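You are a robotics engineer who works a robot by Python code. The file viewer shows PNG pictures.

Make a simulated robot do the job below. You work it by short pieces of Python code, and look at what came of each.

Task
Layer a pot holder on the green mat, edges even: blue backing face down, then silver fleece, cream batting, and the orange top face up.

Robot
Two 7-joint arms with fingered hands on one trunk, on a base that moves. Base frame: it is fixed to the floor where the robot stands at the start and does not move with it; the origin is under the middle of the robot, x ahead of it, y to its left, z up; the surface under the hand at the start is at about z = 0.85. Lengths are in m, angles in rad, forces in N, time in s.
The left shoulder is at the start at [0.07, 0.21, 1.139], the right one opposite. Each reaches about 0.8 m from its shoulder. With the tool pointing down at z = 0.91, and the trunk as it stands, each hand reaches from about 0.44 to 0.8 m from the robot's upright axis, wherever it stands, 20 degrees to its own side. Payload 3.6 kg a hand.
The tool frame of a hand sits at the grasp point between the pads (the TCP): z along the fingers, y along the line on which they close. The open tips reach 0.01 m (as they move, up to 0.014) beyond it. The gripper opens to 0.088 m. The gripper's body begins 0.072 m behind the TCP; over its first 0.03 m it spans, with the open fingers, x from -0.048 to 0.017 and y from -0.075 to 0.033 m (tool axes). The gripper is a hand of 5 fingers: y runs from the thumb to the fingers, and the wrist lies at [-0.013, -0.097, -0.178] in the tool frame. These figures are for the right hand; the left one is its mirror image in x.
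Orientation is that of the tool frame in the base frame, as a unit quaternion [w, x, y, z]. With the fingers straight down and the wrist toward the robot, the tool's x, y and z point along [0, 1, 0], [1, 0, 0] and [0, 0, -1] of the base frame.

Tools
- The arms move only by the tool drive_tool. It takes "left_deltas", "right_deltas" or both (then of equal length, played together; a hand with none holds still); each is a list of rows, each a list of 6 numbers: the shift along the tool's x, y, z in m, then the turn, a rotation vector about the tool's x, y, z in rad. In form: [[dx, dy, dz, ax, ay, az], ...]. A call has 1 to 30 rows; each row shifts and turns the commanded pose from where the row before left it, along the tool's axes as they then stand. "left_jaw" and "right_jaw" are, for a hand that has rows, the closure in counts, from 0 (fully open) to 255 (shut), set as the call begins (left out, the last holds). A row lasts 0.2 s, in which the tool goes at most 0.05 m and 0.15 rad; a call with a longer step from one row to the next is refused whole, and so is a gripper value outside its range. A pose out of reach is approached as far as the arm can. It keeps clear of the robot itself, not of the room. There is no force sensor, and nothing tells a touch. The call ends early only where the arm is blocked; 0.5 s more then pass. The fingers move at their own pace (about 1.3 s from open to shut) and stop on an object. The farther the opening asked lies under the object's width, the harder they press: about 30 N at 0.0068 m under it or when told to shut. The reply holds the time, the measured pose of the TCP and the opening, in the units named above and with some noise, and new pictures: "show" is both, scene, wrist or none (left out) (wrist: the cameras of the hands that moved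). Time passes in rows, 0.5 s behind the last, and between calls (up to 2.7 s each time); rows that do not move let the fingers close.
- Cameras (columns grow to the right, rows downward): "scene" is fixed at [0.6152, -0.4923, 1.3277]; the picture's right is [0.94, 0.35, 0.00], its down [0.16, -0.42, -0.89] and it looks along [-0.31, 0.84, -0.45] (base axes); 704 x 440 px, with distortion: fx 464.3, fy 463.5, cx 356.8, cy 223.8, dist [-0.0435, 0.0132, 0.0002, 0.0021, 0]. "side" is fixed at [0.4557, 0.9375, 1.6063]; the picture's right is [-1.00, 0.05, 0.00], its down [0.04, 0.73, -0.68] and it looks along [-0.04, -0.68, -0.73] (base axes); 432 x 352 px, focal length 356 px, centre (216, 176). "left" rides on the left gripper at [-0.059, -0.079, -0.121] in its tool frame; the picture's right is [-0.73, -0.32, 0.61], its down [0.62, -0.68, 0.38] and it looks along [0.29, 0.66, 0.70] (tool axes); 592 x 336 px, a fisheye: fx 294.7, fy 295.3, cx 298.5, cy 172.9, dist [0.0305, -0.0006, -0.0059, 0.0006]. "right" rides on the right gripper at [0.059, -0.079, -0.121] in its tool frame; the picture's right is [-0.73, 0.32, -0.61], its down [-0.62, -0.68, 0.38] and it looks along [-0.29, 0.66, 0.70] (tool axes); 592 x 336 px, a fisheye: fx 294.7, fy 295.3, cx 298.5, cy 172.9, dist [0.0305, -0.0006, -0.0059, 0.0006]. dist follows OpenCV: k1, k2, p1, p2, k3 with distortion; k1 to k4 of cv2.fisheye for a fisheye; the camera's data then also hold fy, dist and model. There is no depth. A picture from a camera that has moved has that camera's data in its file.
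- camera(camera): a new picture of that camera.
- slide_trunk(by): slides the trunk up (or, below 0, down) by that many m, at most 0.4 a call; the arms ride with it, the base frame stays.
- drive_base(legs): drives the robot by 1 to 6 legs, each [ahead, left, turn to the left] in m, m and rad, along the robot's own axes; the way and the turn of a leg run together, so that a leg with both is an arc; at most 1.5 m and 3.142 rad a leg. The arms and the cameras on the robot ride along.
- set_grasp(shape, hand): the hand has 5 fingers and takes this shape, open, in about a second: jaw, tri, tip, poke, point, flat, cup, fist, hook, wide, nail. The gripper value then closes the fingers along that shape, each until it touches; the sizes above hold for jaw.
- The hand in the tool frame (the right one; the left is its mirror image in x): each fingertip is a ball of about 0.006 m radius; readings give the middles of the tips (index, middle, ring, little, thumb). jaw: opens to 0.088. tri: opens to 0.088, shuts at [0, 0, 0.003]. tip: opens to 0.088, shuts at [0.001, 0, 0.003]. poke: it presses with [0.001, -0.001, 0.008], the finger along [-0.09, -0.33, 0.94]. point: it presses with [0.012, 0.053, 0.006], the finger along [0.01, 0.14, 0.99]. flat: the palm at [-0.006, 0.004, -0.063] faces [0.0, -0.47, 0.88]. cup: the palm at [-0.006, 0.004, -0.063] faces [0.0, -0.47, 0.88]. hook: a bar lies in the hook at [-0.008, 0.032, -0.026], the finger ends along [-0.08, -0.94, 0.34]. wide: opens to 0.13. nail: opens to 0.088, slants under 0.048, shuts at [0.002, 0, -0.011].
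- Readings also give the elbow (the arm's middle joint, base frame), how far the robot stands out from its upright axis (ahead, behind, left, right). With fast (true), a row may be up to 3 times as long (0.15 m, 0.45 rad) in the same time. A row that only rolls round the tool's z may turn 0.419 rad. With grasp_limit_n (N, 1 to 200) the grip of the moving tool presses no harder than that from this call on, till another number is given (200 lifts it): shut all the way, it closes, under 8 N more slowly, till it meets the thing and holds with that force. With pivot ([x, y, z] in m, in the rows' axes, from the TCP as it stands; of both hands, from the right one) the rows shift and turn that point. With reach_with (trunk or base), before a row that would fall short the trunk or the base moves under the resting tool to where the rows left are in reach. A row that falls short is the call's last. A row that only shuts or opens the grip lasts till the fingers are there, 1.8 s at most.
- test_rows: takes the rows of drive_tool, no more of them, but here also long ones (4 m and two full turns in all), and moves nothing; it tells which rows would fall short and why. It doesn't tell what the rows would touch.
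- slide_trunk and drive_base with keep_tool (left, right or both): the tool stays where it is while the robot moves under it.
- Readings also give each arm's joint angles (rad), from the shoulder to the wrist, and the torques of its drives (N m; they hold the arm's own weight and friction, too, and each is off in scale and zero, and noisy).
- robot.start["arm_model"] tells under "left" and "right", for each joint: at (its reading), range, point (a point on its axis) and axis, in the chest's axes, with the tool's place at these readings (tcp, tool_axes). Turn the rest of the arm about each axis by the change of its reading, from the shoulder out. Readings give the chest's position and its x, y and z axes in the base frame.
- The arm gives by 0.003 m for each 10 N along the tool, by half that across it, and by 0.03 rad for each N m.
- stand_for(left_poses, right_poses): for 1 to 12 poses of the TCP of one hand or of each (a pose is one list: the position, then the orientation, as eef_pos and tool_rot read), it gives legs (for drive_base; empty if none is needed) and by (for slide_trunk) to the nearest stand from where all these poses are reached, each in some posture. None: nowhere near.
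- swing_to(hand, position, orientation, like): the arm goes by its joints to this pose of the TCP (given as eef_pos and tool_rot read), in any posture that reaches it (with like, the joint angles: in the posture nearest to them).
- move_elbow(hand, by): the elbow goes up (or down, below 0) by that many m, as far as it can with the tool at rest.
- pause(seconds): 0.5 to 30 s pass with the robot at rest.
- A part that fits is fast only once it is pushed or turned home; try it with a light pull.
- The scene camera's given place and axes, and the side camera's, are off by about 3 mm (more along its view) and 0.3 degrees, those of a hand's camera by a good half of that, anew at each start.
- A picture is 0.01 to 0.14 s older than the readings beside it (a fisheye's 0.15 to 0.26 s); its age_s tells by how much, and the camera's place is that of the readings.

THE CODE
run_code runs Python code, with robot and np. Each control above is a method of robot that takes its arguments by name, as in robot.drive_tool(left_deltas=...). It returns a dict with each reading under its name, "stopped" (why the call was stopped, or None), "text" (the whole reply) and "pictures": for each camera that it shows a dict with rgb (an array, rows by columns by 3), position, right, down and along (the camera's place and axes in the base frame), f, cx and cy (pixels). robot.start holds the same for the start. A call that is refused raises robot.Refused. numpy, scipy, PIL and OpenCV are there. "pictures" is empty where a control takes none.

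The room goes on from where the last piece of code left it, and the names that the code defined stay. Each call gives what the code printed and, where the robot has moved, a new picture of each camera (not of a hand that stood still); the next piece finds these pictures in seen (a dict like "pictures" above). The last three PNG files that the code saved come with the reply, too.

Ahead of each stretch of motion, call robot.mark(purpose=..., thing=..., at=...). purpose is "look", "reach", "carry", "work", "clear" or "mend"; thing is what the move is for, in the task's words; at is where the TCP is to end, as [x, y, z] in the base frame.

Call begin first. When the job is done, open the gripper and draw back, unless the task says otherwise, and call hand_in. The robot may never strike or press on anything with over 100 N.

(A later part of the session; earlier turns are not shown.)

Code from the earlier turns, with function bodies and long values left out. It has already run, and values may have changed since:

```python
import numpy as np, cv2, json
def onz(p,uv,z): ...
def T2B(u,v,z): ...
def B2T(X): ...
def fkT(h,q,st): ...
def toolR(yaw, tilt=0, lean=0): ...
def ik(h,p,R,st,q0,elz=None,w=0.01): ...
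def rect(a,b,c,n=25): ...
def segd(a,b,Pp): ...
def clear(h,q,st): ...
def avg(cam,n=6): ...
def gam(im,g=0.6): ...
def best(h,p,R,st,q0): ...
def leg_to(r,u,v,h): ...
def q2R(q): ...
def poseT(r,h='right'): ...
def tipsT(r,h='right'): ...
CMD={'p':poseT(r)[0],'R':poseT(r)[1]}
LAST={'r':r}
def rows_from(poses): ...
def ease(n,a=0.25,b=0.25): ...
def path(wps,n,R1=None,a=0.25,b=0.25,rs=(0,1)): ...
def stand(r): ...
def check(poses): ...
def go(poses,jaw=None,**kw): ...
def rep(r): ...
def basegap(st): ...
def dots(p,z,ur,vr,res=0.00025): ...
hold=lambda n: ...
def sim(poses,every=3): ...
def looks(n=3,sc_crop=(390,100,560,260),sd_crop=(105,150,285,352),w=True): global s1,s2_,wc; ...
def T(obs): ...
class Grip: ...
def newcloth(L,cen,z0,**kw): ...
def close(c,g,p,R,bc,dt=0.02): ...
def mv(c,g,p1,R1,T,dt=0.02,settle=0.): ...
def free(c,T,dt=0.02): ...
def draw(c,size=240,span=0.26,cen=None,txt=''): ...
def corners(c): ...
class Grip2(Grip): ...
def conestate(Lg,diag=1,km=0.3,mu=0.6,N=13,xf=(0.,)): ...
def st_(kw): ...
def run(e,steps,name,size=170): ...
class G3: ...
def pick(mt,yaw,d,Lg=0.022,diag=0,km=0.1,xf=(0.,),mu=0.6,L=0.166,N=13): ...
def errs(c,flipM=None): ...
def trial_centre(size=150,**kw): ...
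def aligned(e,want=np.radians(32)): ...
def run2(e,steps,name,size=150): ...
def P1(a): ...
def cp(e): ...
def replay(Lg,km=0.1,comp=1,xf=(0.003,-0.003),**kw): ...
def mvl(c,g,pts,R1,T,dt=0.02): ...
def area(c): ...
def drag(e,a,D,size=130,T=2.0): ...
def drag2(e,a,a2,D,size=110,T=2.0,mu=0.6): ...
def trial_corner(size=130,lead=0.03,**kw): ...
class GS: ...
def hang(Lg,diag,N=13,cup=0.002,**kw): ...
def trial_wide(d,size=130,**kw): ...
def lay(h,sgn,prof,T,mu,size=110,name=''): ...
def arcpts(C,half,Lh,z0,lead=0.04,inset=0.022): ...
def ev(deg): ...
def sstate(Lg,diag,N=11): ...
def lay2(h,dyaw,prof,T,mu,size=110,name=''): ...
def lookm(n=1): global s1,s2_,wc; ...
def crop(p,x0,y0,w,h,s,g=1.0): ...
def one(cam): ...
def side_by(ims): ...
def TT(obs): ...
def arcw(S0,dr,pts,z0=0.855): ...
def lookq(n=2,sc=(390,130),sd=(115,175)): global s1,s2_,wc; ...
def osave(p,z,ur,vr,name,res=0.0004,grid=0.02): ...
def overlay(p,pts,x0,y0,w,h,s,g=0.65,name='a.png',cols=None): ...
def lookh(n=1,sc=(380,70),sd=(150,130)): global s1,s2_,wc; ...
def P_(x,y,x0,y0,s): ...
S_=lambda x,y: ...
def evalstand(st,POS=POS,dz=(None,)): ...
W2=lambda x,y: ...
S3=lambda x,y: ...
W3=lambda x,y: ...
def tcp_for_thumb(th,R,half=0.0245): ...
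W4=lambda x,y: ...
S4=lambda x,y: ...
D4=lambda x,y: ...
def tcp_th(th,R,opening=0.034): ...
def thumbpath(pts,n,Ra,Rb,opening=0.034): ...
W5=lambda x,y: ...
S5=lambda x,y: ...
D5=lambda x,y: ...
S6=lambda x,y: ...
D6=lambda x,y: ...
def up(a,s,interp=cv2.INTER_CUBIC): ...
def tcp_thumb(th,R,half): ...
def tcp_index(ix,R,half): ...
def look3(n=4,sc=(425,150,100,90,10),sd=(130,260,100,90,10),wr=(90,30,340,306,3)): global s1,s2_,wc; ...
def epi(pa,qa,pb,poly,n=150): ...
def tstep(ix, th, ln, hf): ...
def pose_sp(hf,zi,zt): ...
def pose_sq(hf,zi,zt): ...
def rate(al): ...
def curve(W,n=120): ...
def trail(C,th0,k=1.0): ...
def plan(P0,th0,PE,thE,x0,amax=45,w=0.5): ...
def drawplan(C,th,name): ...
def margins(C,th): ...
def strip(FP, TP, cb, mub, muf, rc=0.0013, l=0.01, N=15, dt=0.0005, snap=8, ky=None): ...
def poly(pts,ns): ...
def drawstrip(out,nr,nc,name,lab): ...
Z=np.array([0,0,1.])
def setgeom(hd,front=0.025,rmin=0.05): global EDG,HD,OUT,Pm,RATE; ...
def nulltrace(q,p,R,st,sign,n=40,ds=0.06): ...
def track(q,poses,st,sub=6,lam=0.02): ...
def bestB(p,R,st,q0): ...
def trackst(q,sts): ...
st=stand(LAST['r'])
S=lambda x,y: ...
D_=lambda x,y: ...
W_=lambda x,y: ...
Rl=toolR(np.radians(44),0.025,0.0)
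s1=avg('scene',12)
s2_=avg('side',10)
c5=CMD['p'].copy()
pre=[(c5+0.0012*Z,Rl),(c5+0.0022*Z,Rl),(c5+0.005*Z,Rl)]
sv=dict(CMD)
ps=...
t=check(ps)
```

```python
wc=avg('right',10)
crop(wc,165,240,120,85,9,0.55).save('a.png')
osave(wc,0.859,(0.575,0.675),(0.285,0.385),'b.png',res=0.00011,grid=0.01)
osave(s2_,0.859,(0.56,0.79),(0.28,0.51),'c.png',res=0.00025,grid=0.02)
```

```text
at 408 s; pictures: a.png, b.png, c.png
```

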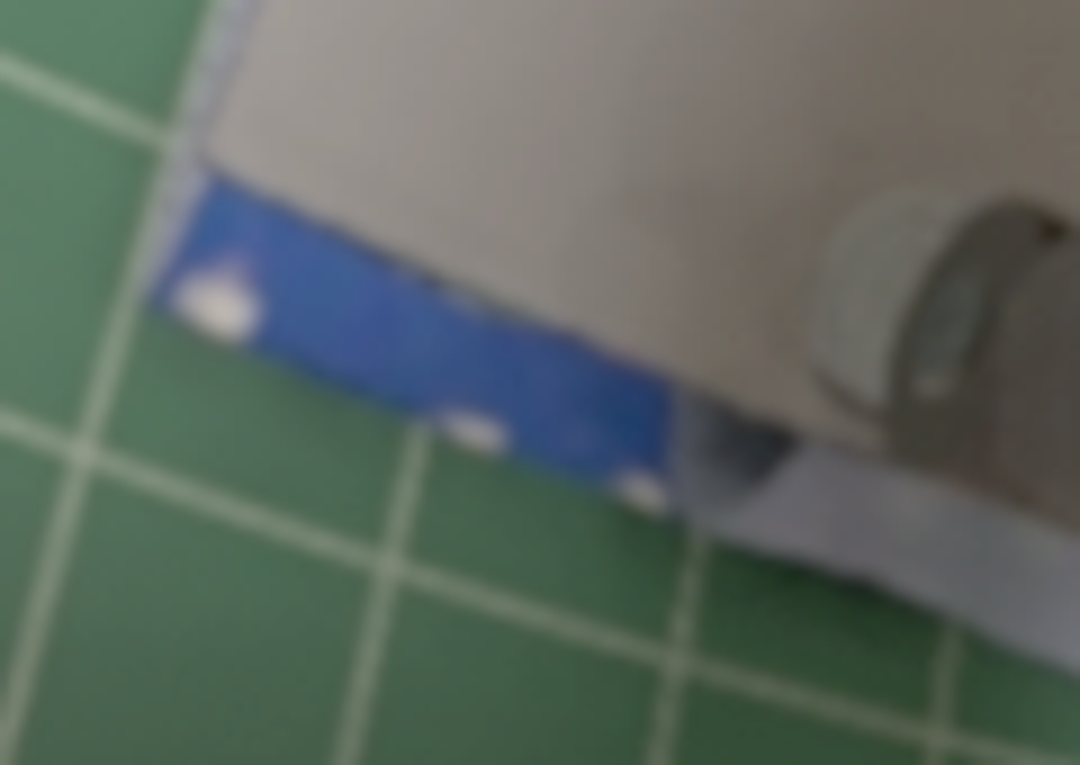

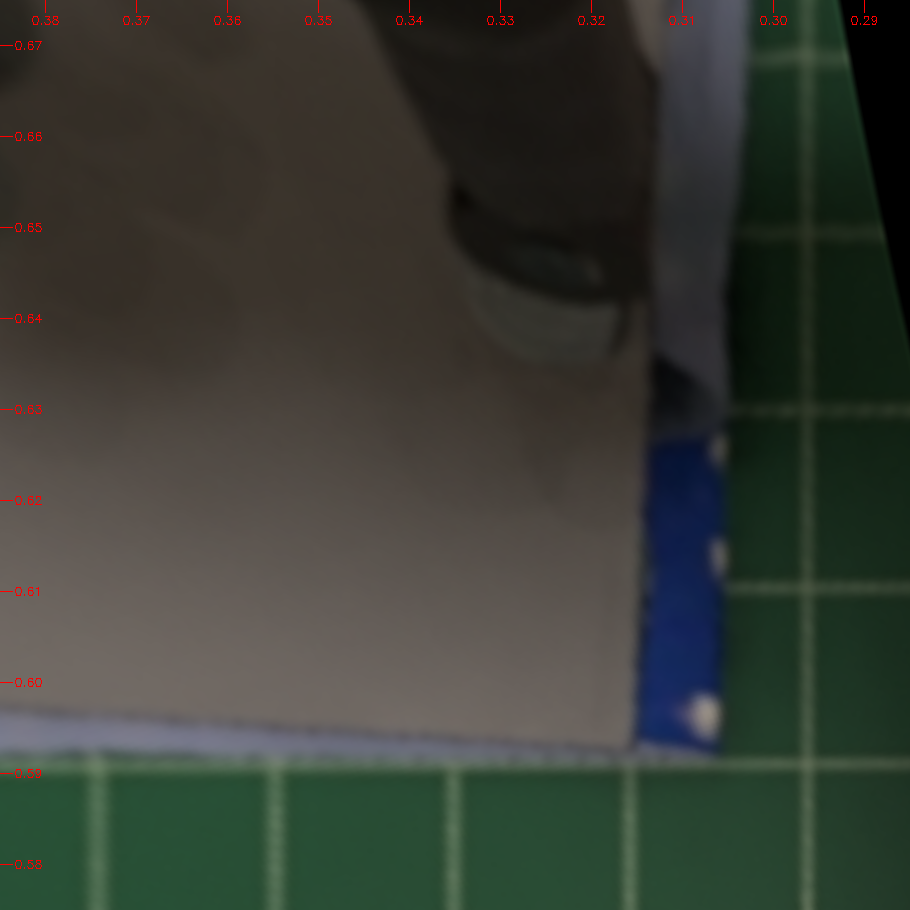

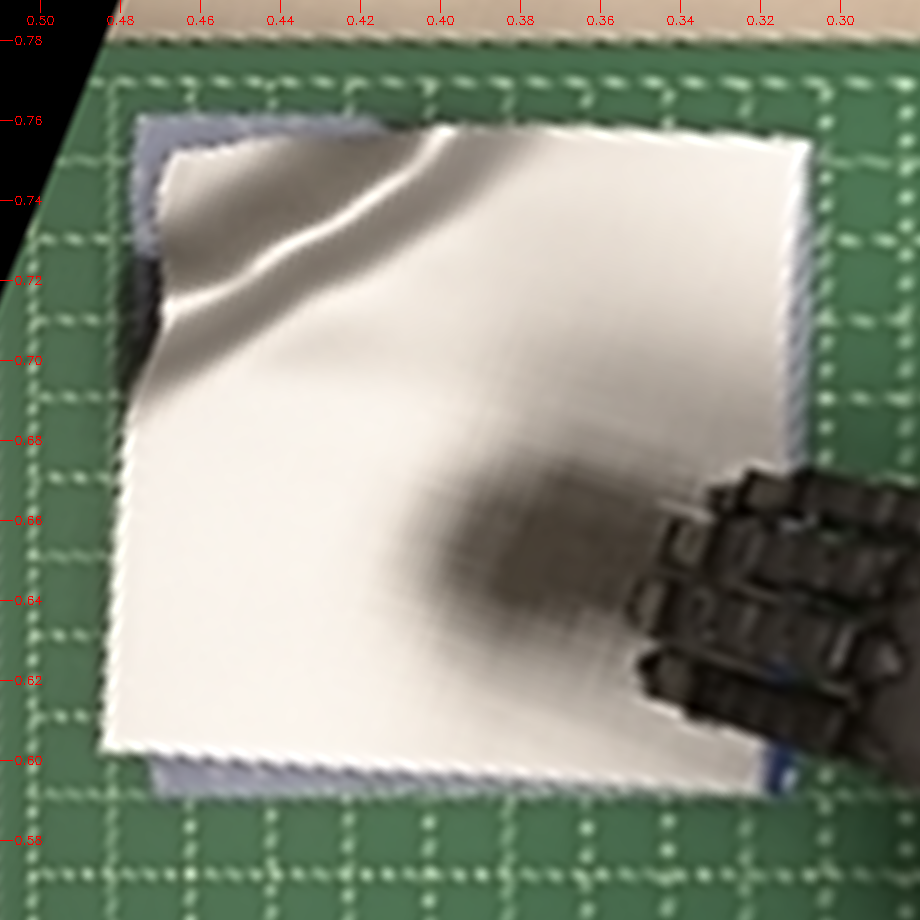

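```python
s1=avg('scene',12); s2_=avg('side',10)
crop(s1,435,205,50,25,24,0.75).save('a.png'); crop(s2_,190,240,35,28,30,0.7).save('b.png')
Wc=lambda x,y:(wc,P_(x,y,165,240,9)); Sc=lambda x,y:(s1,P_(x,y,435,205,24))
import builtins
def Tf(l):
    O=[];Dv=[]
    for p_,uv in l:
        a=B2T(onz(p_,uv,0.85))[0]; b=B2T(onz(p_,uv,0.90))[0]; O.append(a); Dv.append((b-a)/np.linalg.norm(b-a))
    A=sum(np.eye(3)-np.outer(d,d) for d in Dv); b=sum((np.eye(3)-np.outer(d,d))@o for d,o in zip(Dv,O)); return np.linalg.solve(A,b).round(4)
print('dot1',Tf([Wc(218,305),Sc(258,310)]),'dot2',Tf([Wc(474,432),Sc(447,340)]),'dot3',Tf([Wc(643,492),Sc(572,345)]))
print('grid',Tf([Wc(88,453),Sc(228,385)]),Tf([Wc(388,565),Sc(440,392)]),Tf([Wc(677,662),Sc(640,392)]))
print('silver D',Tf([Wc(203,155),Sc(222,235)]))
```

```text
dot1 [0.5967 0.3068 0.8613] dot2 [0.615  0.3062 0.8585] dot3 [0.6272 0.3065 0.858 ]
grid [0.5926 0.2965 0.8583] [0.6125 0.2968 0.8574] [0.6319 0.2967 0.8577]
silver D [0.5929 0.3132 0.8661]
at 408 s; pictures: a.png, b.png
```

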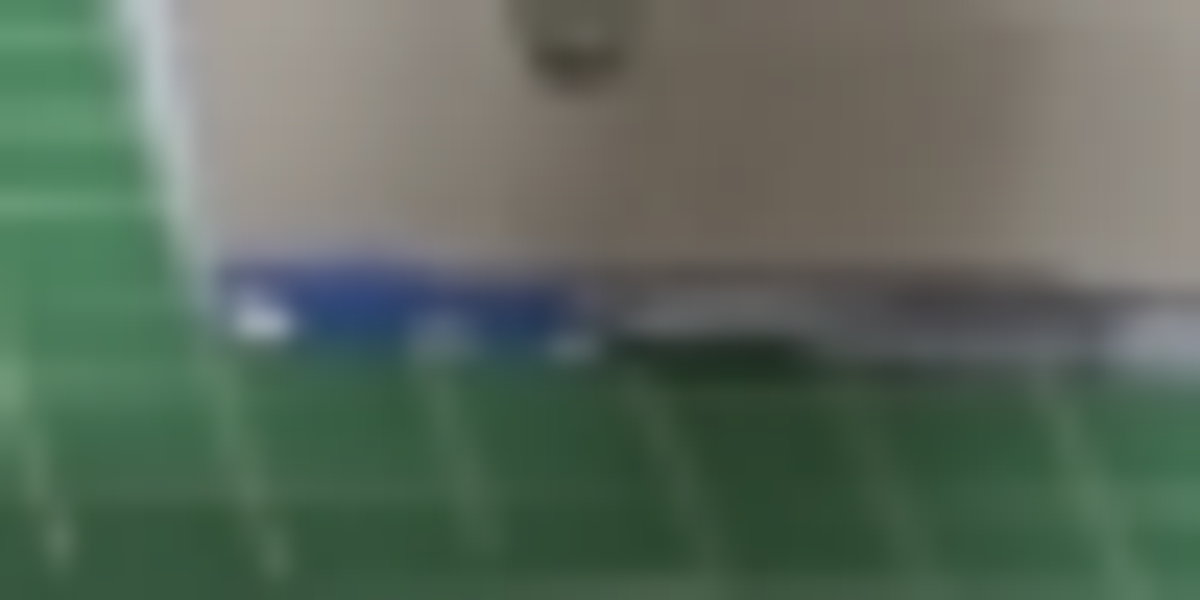

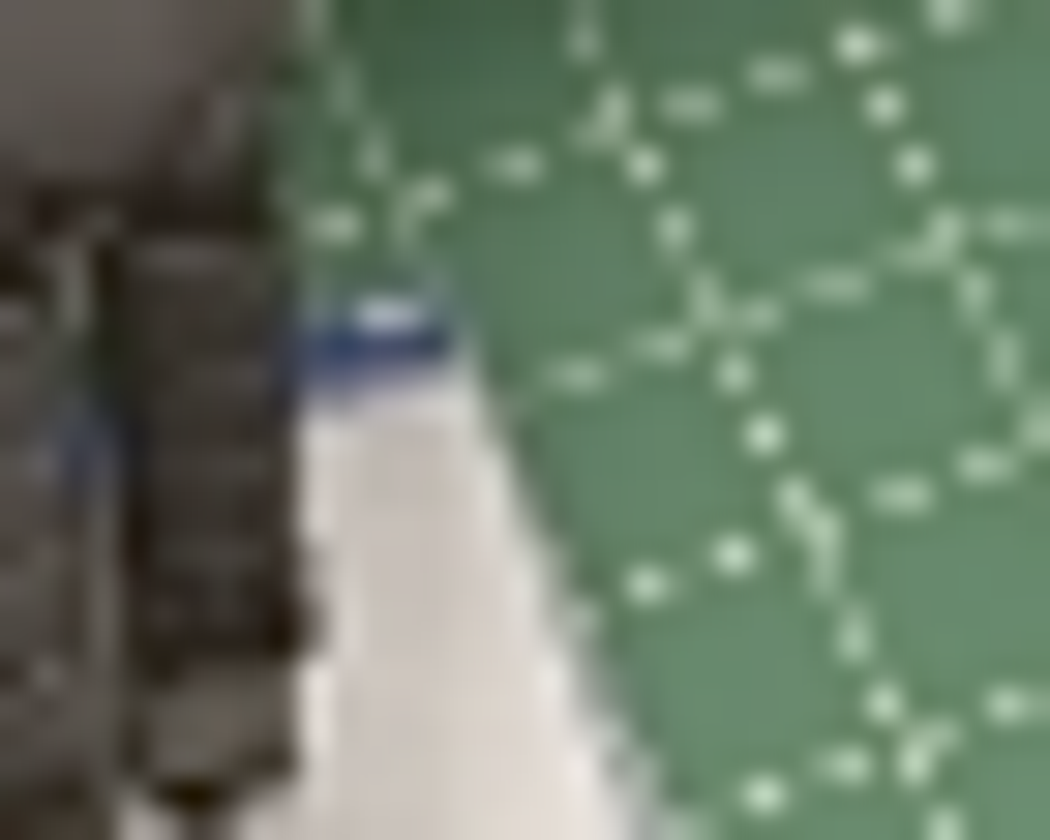

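```python
f=lambda uv,z:B2T(onz(s2_,uv,z))[0].round(4)
print('before: edge',f(P_(545,133,120,235,8),0.857),f(P_(600,114,120,235,8),0.858),'tip',f(P_(657,97,120,235,8),0.866),'A',f(P_(843,700,110,210,7),0.857))
print('now: edge',f(P_(390,297,190,240,30),0.857),'A',f(P_(848,706,110,210,7),0.857),'B',f(P_(302,938,110,210,7),0.857))
Wq=lambda x,y:(wc,P_(x,y,60,30,3))
print('sA',Tf([S(279,281),D_(828,758),Wq(596,190)]),'sC',Tf([S(806,481),D_(188,428)]),'sD',Tf([(s1,P_(222,235,435,205,24)),(s2_,P_(462,372,190,240,30))]),'sB',f(P_(328,893,110,210,7),0.859))
print('ridge left end',Tf([S(596,272),D_(462,850)]),'ridge far end',Tf([S(752,348),D_(250,688)]))
crop(s2_,135,290,75,60,14,0.9).save('a.png'); crop(s1,470,180,50,35,22,1.0).save('b.png')
```

```text
before: edge [0.6291 0.3014 0.857 ] [0.6118 0.3019 0.858 ] tip [0.5953 0.3075 0.866 ] A [0.5911 0.4691 0.857 ]
now: edge [0.5944 0.3102 0.857 ] A [0.5904 0.4714 0.857 ] B [0.7616 0.4748 0.857 ]
sA [0.6045 0.4829 0.8572] sC [0.7562 0.3081 0.8614] sD [0.5943 0.3217 0.8628] sB [0.7514 0.4663 0.859 ]
ridge left end [0.7172 0.4714 0.8687] ridge far end [0.76   0.4026 0.8681]
at 408 s; pictures: a.png, b.png
```

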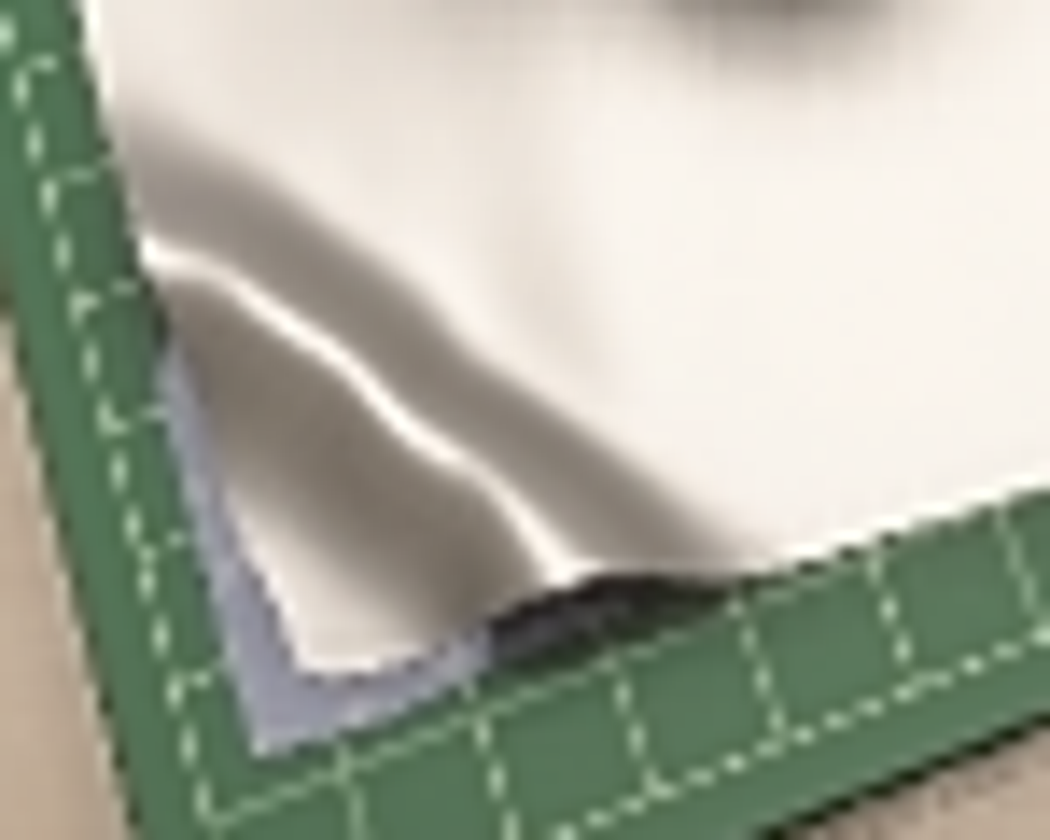

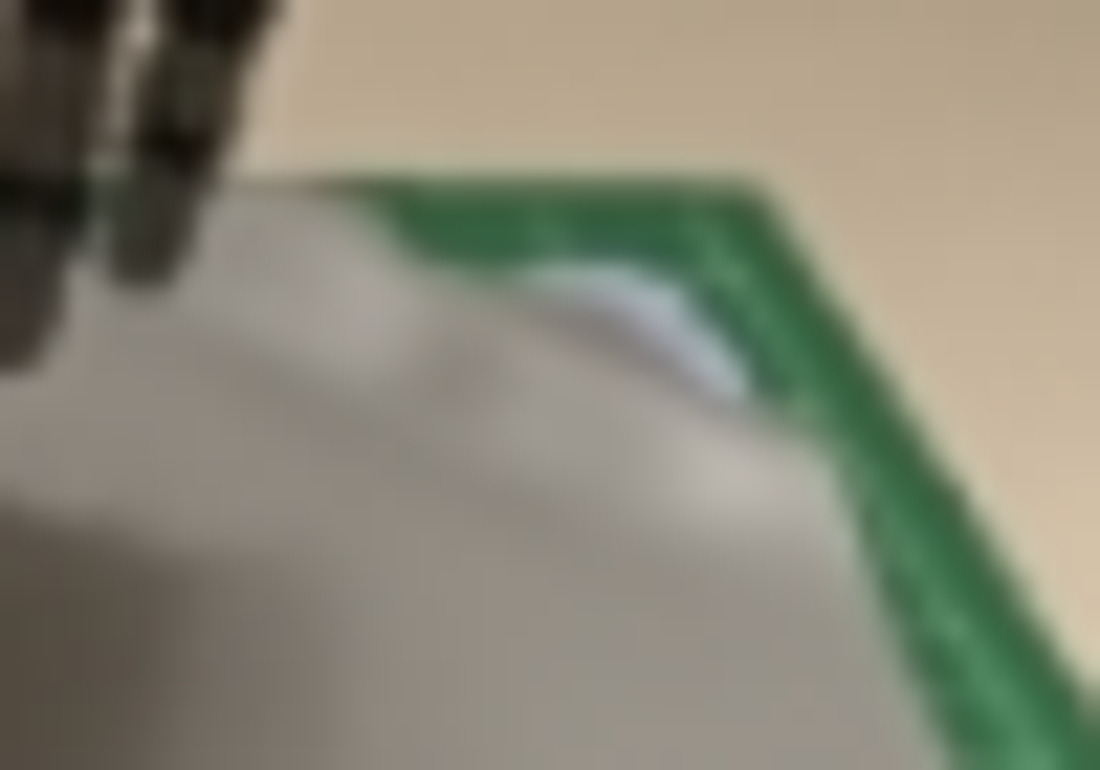

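```python
Rp=toolR(np.radians(36),-0.09,0.08)
mid_t=np.array([-0.0093,0.0243,0.003]); offM=np.array([-0.0012,-0.0016,0.003])
def tcp_mid(X,R): return np.array(X)-R@mid_t-offM
pB=tcp_mid([0.7375,0.4345,0.8650-0.0012],Rp); print(pB)
robot.mark(purpose='mend',thing='silver fleece ridge',at=T2B(*pB).round(3).tolist())
ps=path([[0.67,0.38,0.90],pB+[-0.002,-0.002,0.026],pB+0.010*Z,pB],14,Rp,a=0.25,b=0.45,rs=(0.0,0.75))
t=check(ps); Q=track(LAST['r']['right_joint angles'],ps,st); print(Q[-1].round(2),min(float(clear('right',q_,st)['st2']) for q_ in Q),np.array(Q)[:,4].max().round(2))
if 'every row' in t['text']:
    r=go(ps); print(tipsT(r).round(4),r['right_fingertips'])
    look3(4,sc=(400,150,140,100,7),sd=(110,210,150,142,7),wr=(0,30,400,306,3))
```

```text
[0.7141 0.4294 0.8667]
max step 0.0162 0.112
every row is in reach
right fingertips at the last pose, as now bent (base frame): [[0.547, 0.657, 0.865], [0.558, 0.649, 0.864], [0.57, 0.641, 0.866], [0.583, 0.635, 0.874], [0.523, 0.614, 0.87]]
[-0.86  2.2  -0.35  1.47  2.3   0.    0.54] 0.076 2.3
t 411.1 stopped None pT [0.7122 0.4295 0.87  ] err [-0.0019  0.0002  0.0033] rot err [ 0.005  0.007 -0.005] open 0.0361
   q [-0.852  2.189 -0.347  1.471  2.302  0.     0.518] tq [9.94, 7.36, 1.47, -2.8, 0.01, 0.26, 0.12] elbow [0.529 0.244 1.287] chest z 1.1964 {'gift': 0.146, 'st2': 0.086}
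    ["right joints allow a turn about the tool's z of: [0.349, -0.349]"]
[[0.7284 0.4479 0.8648]
 [0.7366 0.4361 0.8648]
 [0.7446 0.4249 0.8651]
 [0.7553 0.4156 0.8741]
 [0.6922 0.4154 0.87  ]] [[0.0049, 0.0243, 0.0034], [-0.0094, 0.0239, 0.0021], [-0.0231, 0.0237, 0.0006], [-0.036, 0.026, -0.0098], [0.0003, -0.0244, 0.0024]]
at 411 s; pictures: scene, right, side, a.png, b.png, c.png
```

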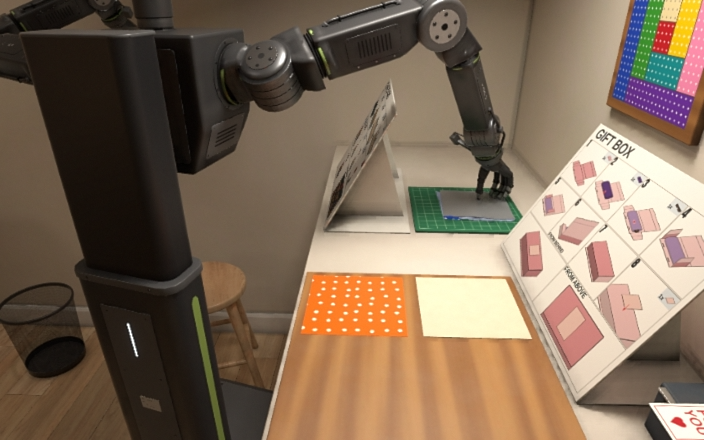

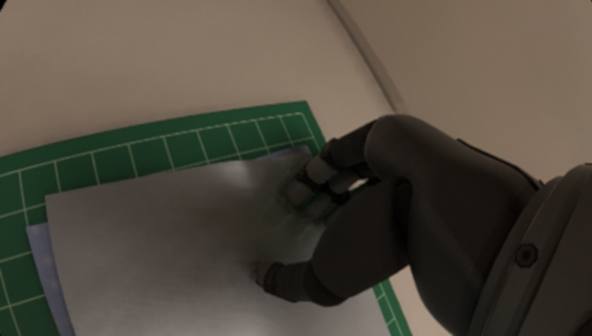

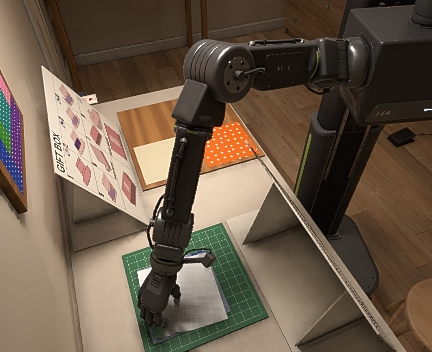

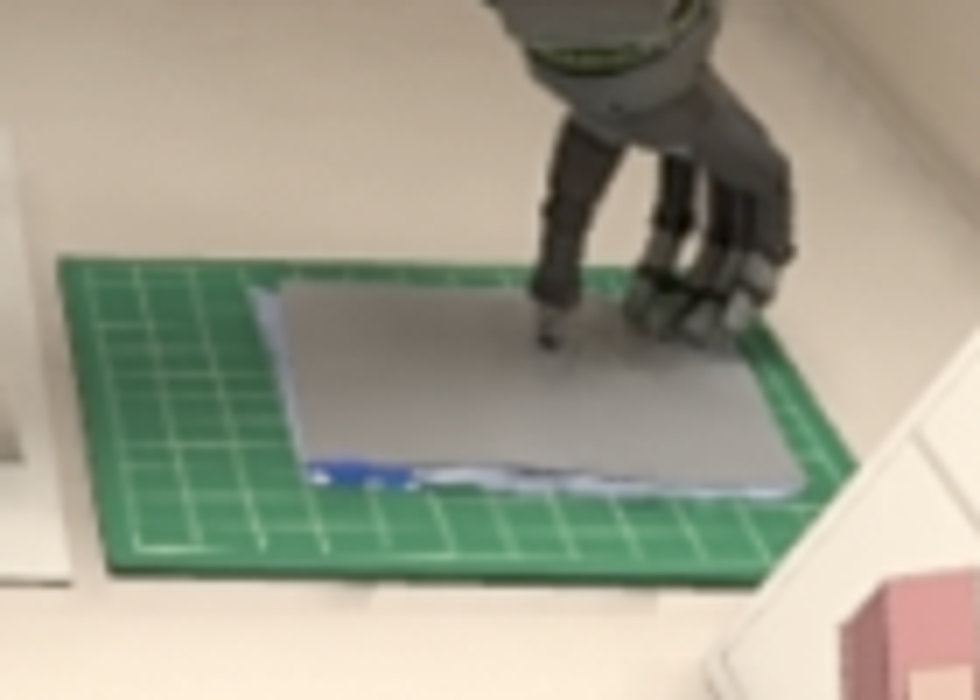

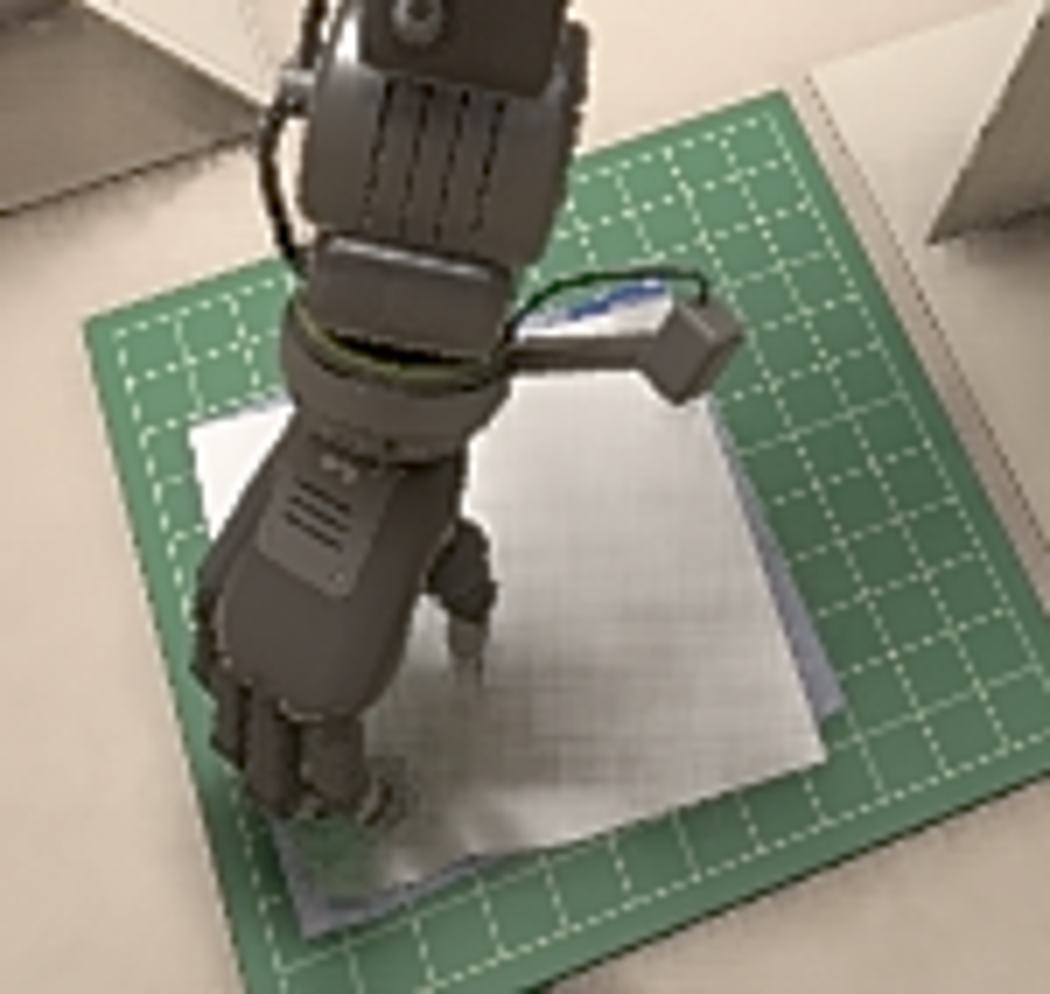

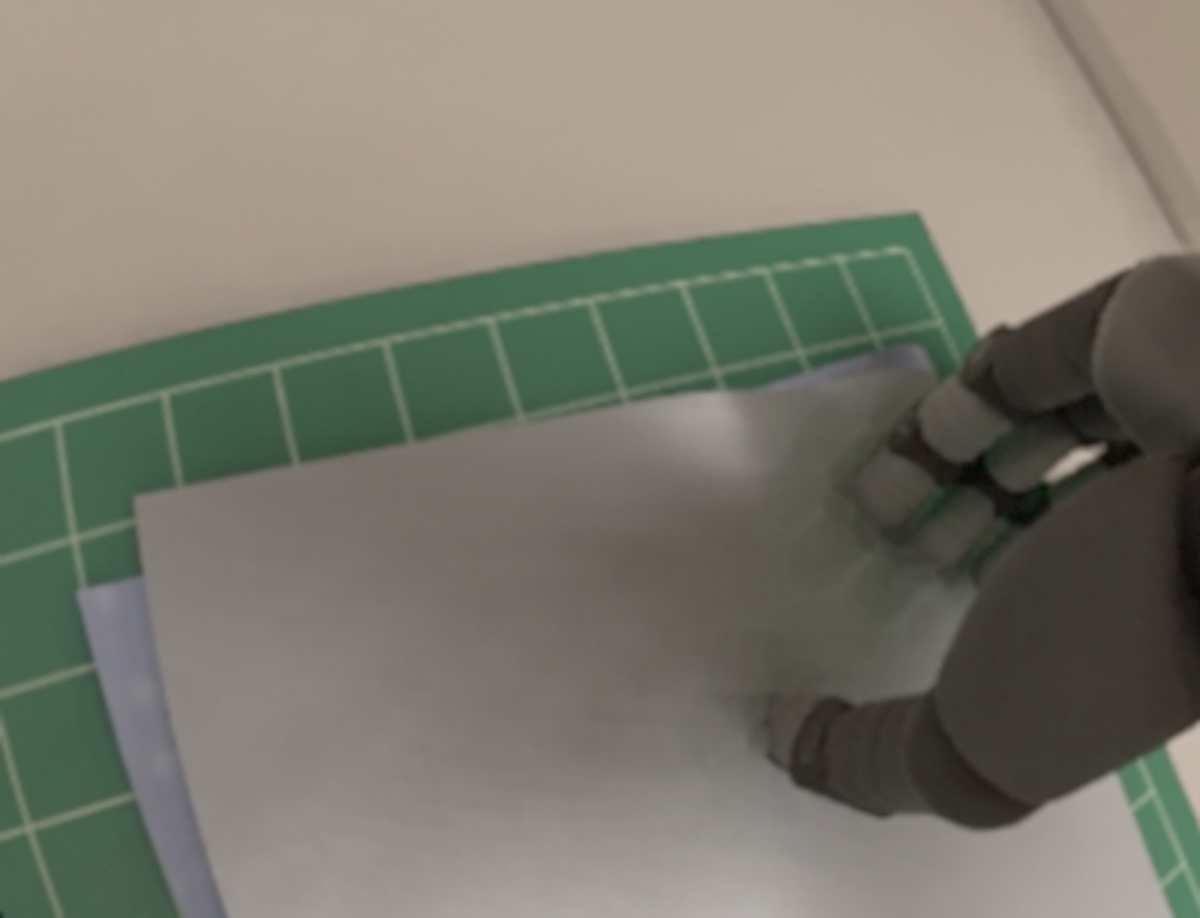

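```python
c6=CMD['p'].copy(); d6=ev(55)
ps=[(c6-0.0012*Z+a*d6,Rp) for a in (0.0003,0.003,0.0065,0.0095,0.011)]
t=check(ps); r=go(ps); print(tipsT(r).round(4),r['right_fingertips'])
look3(5,sc=(430,180,95,50,12),sd=(110,210,150,142,7),wr=(0,30,400,306,3))
```

```text
max step 0.0035 0.0
every row is in reach
right fingertips at the last pose, as now bent (base frame): [[0.55, 0.667, 0.864], [0.561, 0.659, 0.863], [0.573, 0.651, 0.865], [0.586, 0.645, 0.873], [0.526, 0.625, 0.869]]
t 412.6 stopped None pT [0.7181 0.4372 0.8692] err [-0.0023 -0.0012  0.0037] rot err [ 0.001  0.002 -0.003] open 0.0358
   q [-0.885  2.18  -0.298  1.428  2.297 -0.031  0.518] tq [10.52, 7.42, 1.31, -2.4, 0.04, 0.36, 0.11] elbow [0.531 0.247 1.281] chest z 1.1973 {'gift': 0.15, 'st2': 0.085}
    ["right joints allow a turn about the tool's z of: [0.524, -0.349]"]
[[0.7343 0.4554 0.864 ]
 [0.7419 0.4434 0.8636]
 [0.7518 0.4328 0.865 ]
 [0.7611 0.4232 0.8736]
 [0.698  0.4231 0.8691]] [[0.0049, 0.0243, 0.0034], [-0.0093, 0.0233, 0.0027], [-0.0235, 0.025, 0.0], [-0.036, 0.026, -0.0098], [0.0003, -0.0244, 0.0024]]
at 413 s; pictures: scene, right, side, a.png, b.png, c.png
```

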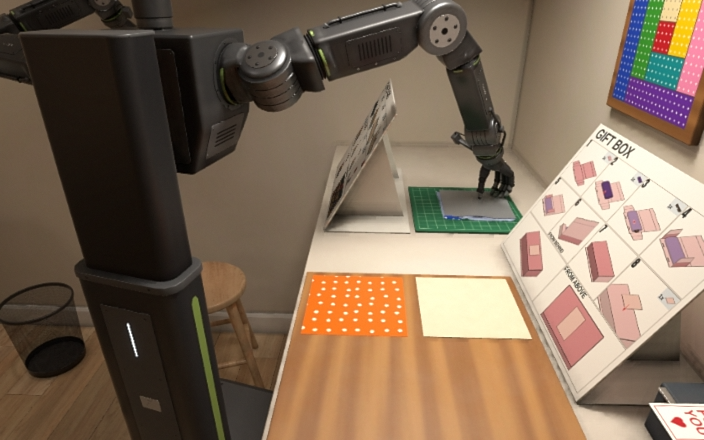

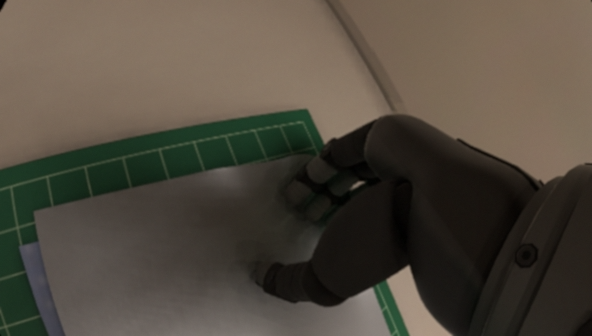

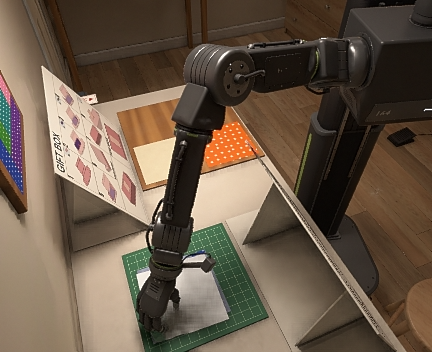

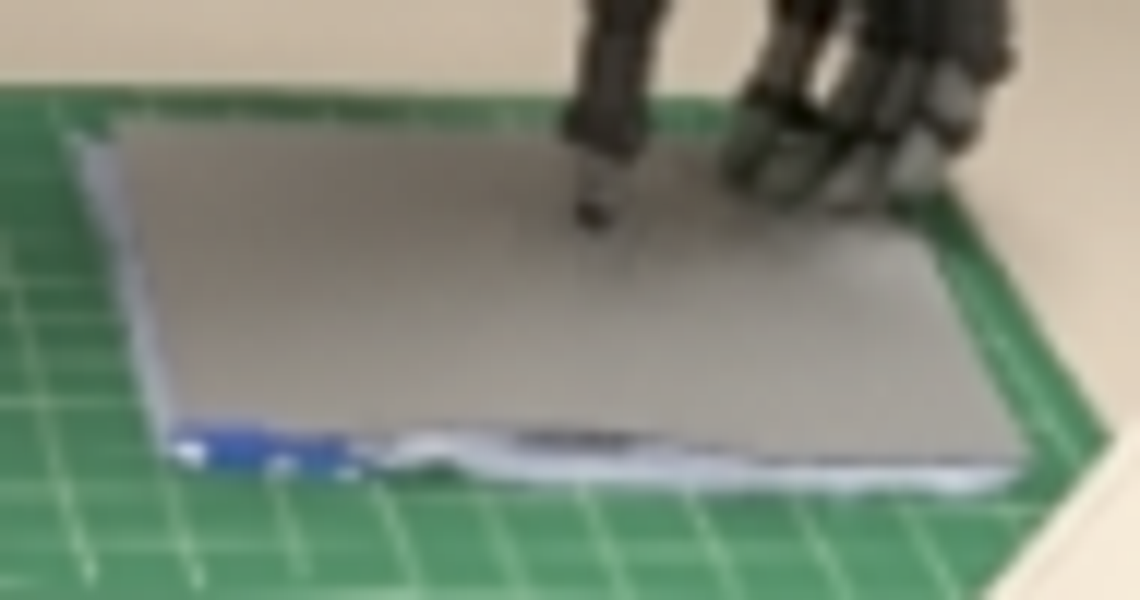

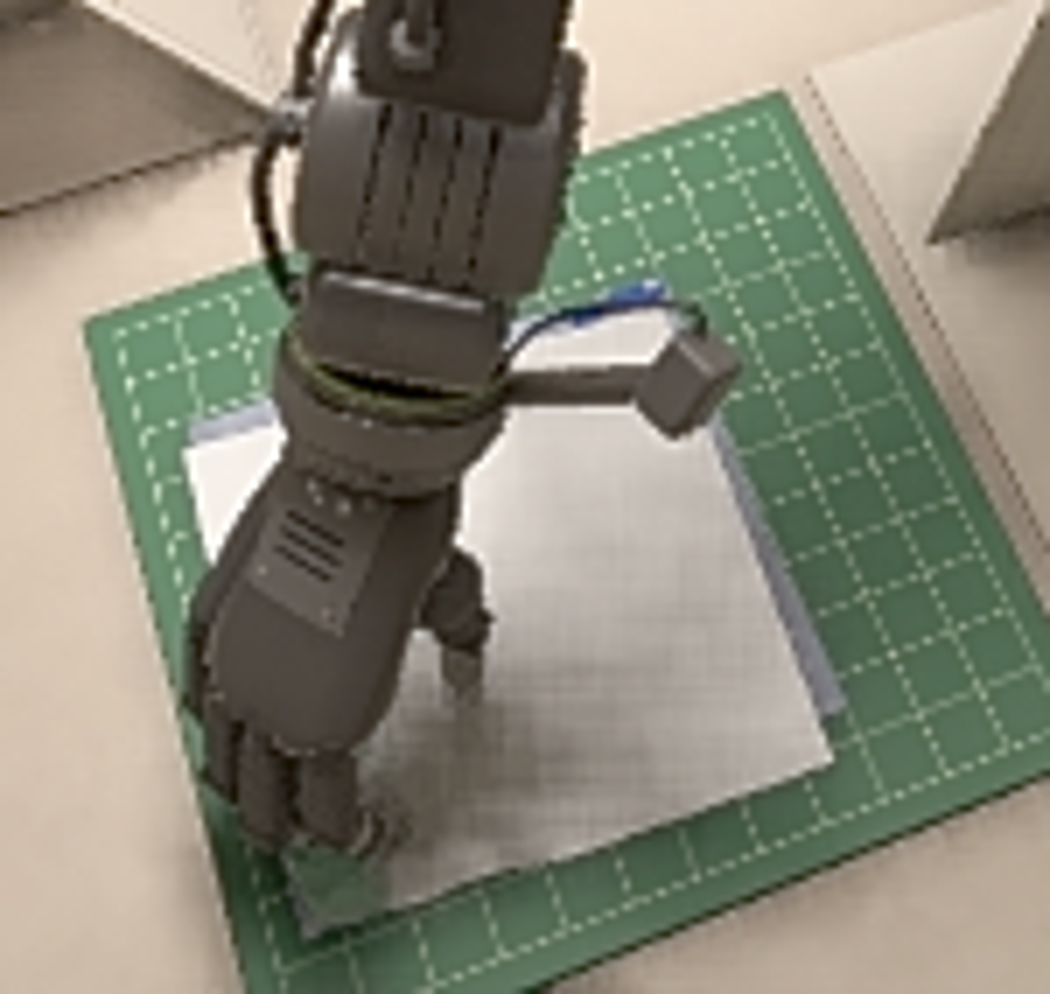

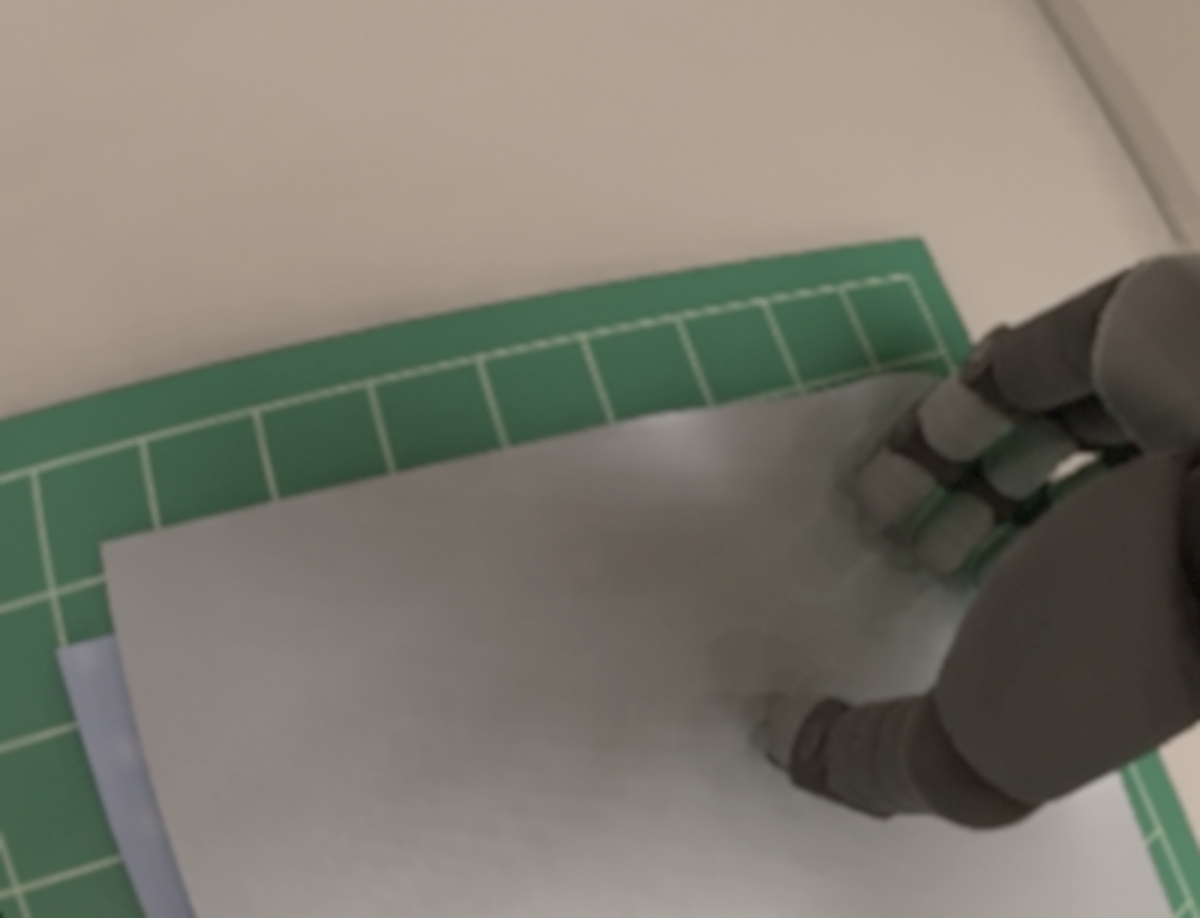

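```python
c6=CMD['p'].copy(); d6=ev(52)
ps=[(c6+a*d6-0.0003*Z,Rp) for a in (0.002,0.0055,0.009,0.011)]
t=check(ps); r=go(ps); print(tipsT(r).round(4))
look3(6,sc=(430,180,95,50,12),sd=(110,210,150,142,7),wr=(0,30,400,306,3))
```

```text
max step 0.0035 0.0
every row is in reach
right fingertips at the last pose, as now bent (base frame): [[0.554, 0.678, 0.863], [0.564, 0.669, 0.862], [0.577, 0.662, 0.864], [0.59, 0.656, 0.873], [0.53, 0.635, 0.869]]
t 413.9 stopped None pT [0.7257 0.4481 0.8696] err [-0.0015  0.001   0.0044] rot err [ 0.002  0.004 -0.001] open 0.0366
   q [-0.923  2.157 -0.225  1.367  2.285 -0.082  0.506] tq [9.37, 6.39, 2.22, -2.74, 0.02, 0.24, 0.1] elbow [0.534 0.246 1.272] chest z 1.1973 {'gift': 0.155, 'st2': 0.079}
    ["right joints allow a turn about the tool's z of: [0.524, -0.349]"]
[[0.742  0.4664 0.8644]
 [0.7496 0.4558 0.8641]
 [0.7594 0.4437 0.8653]
 [0.7687 0.434  0.8739]
 [0.7056 0.4341 0.8695]]
at 414 s; pictures: scene, right, side, a.png, b.png, c.png
```

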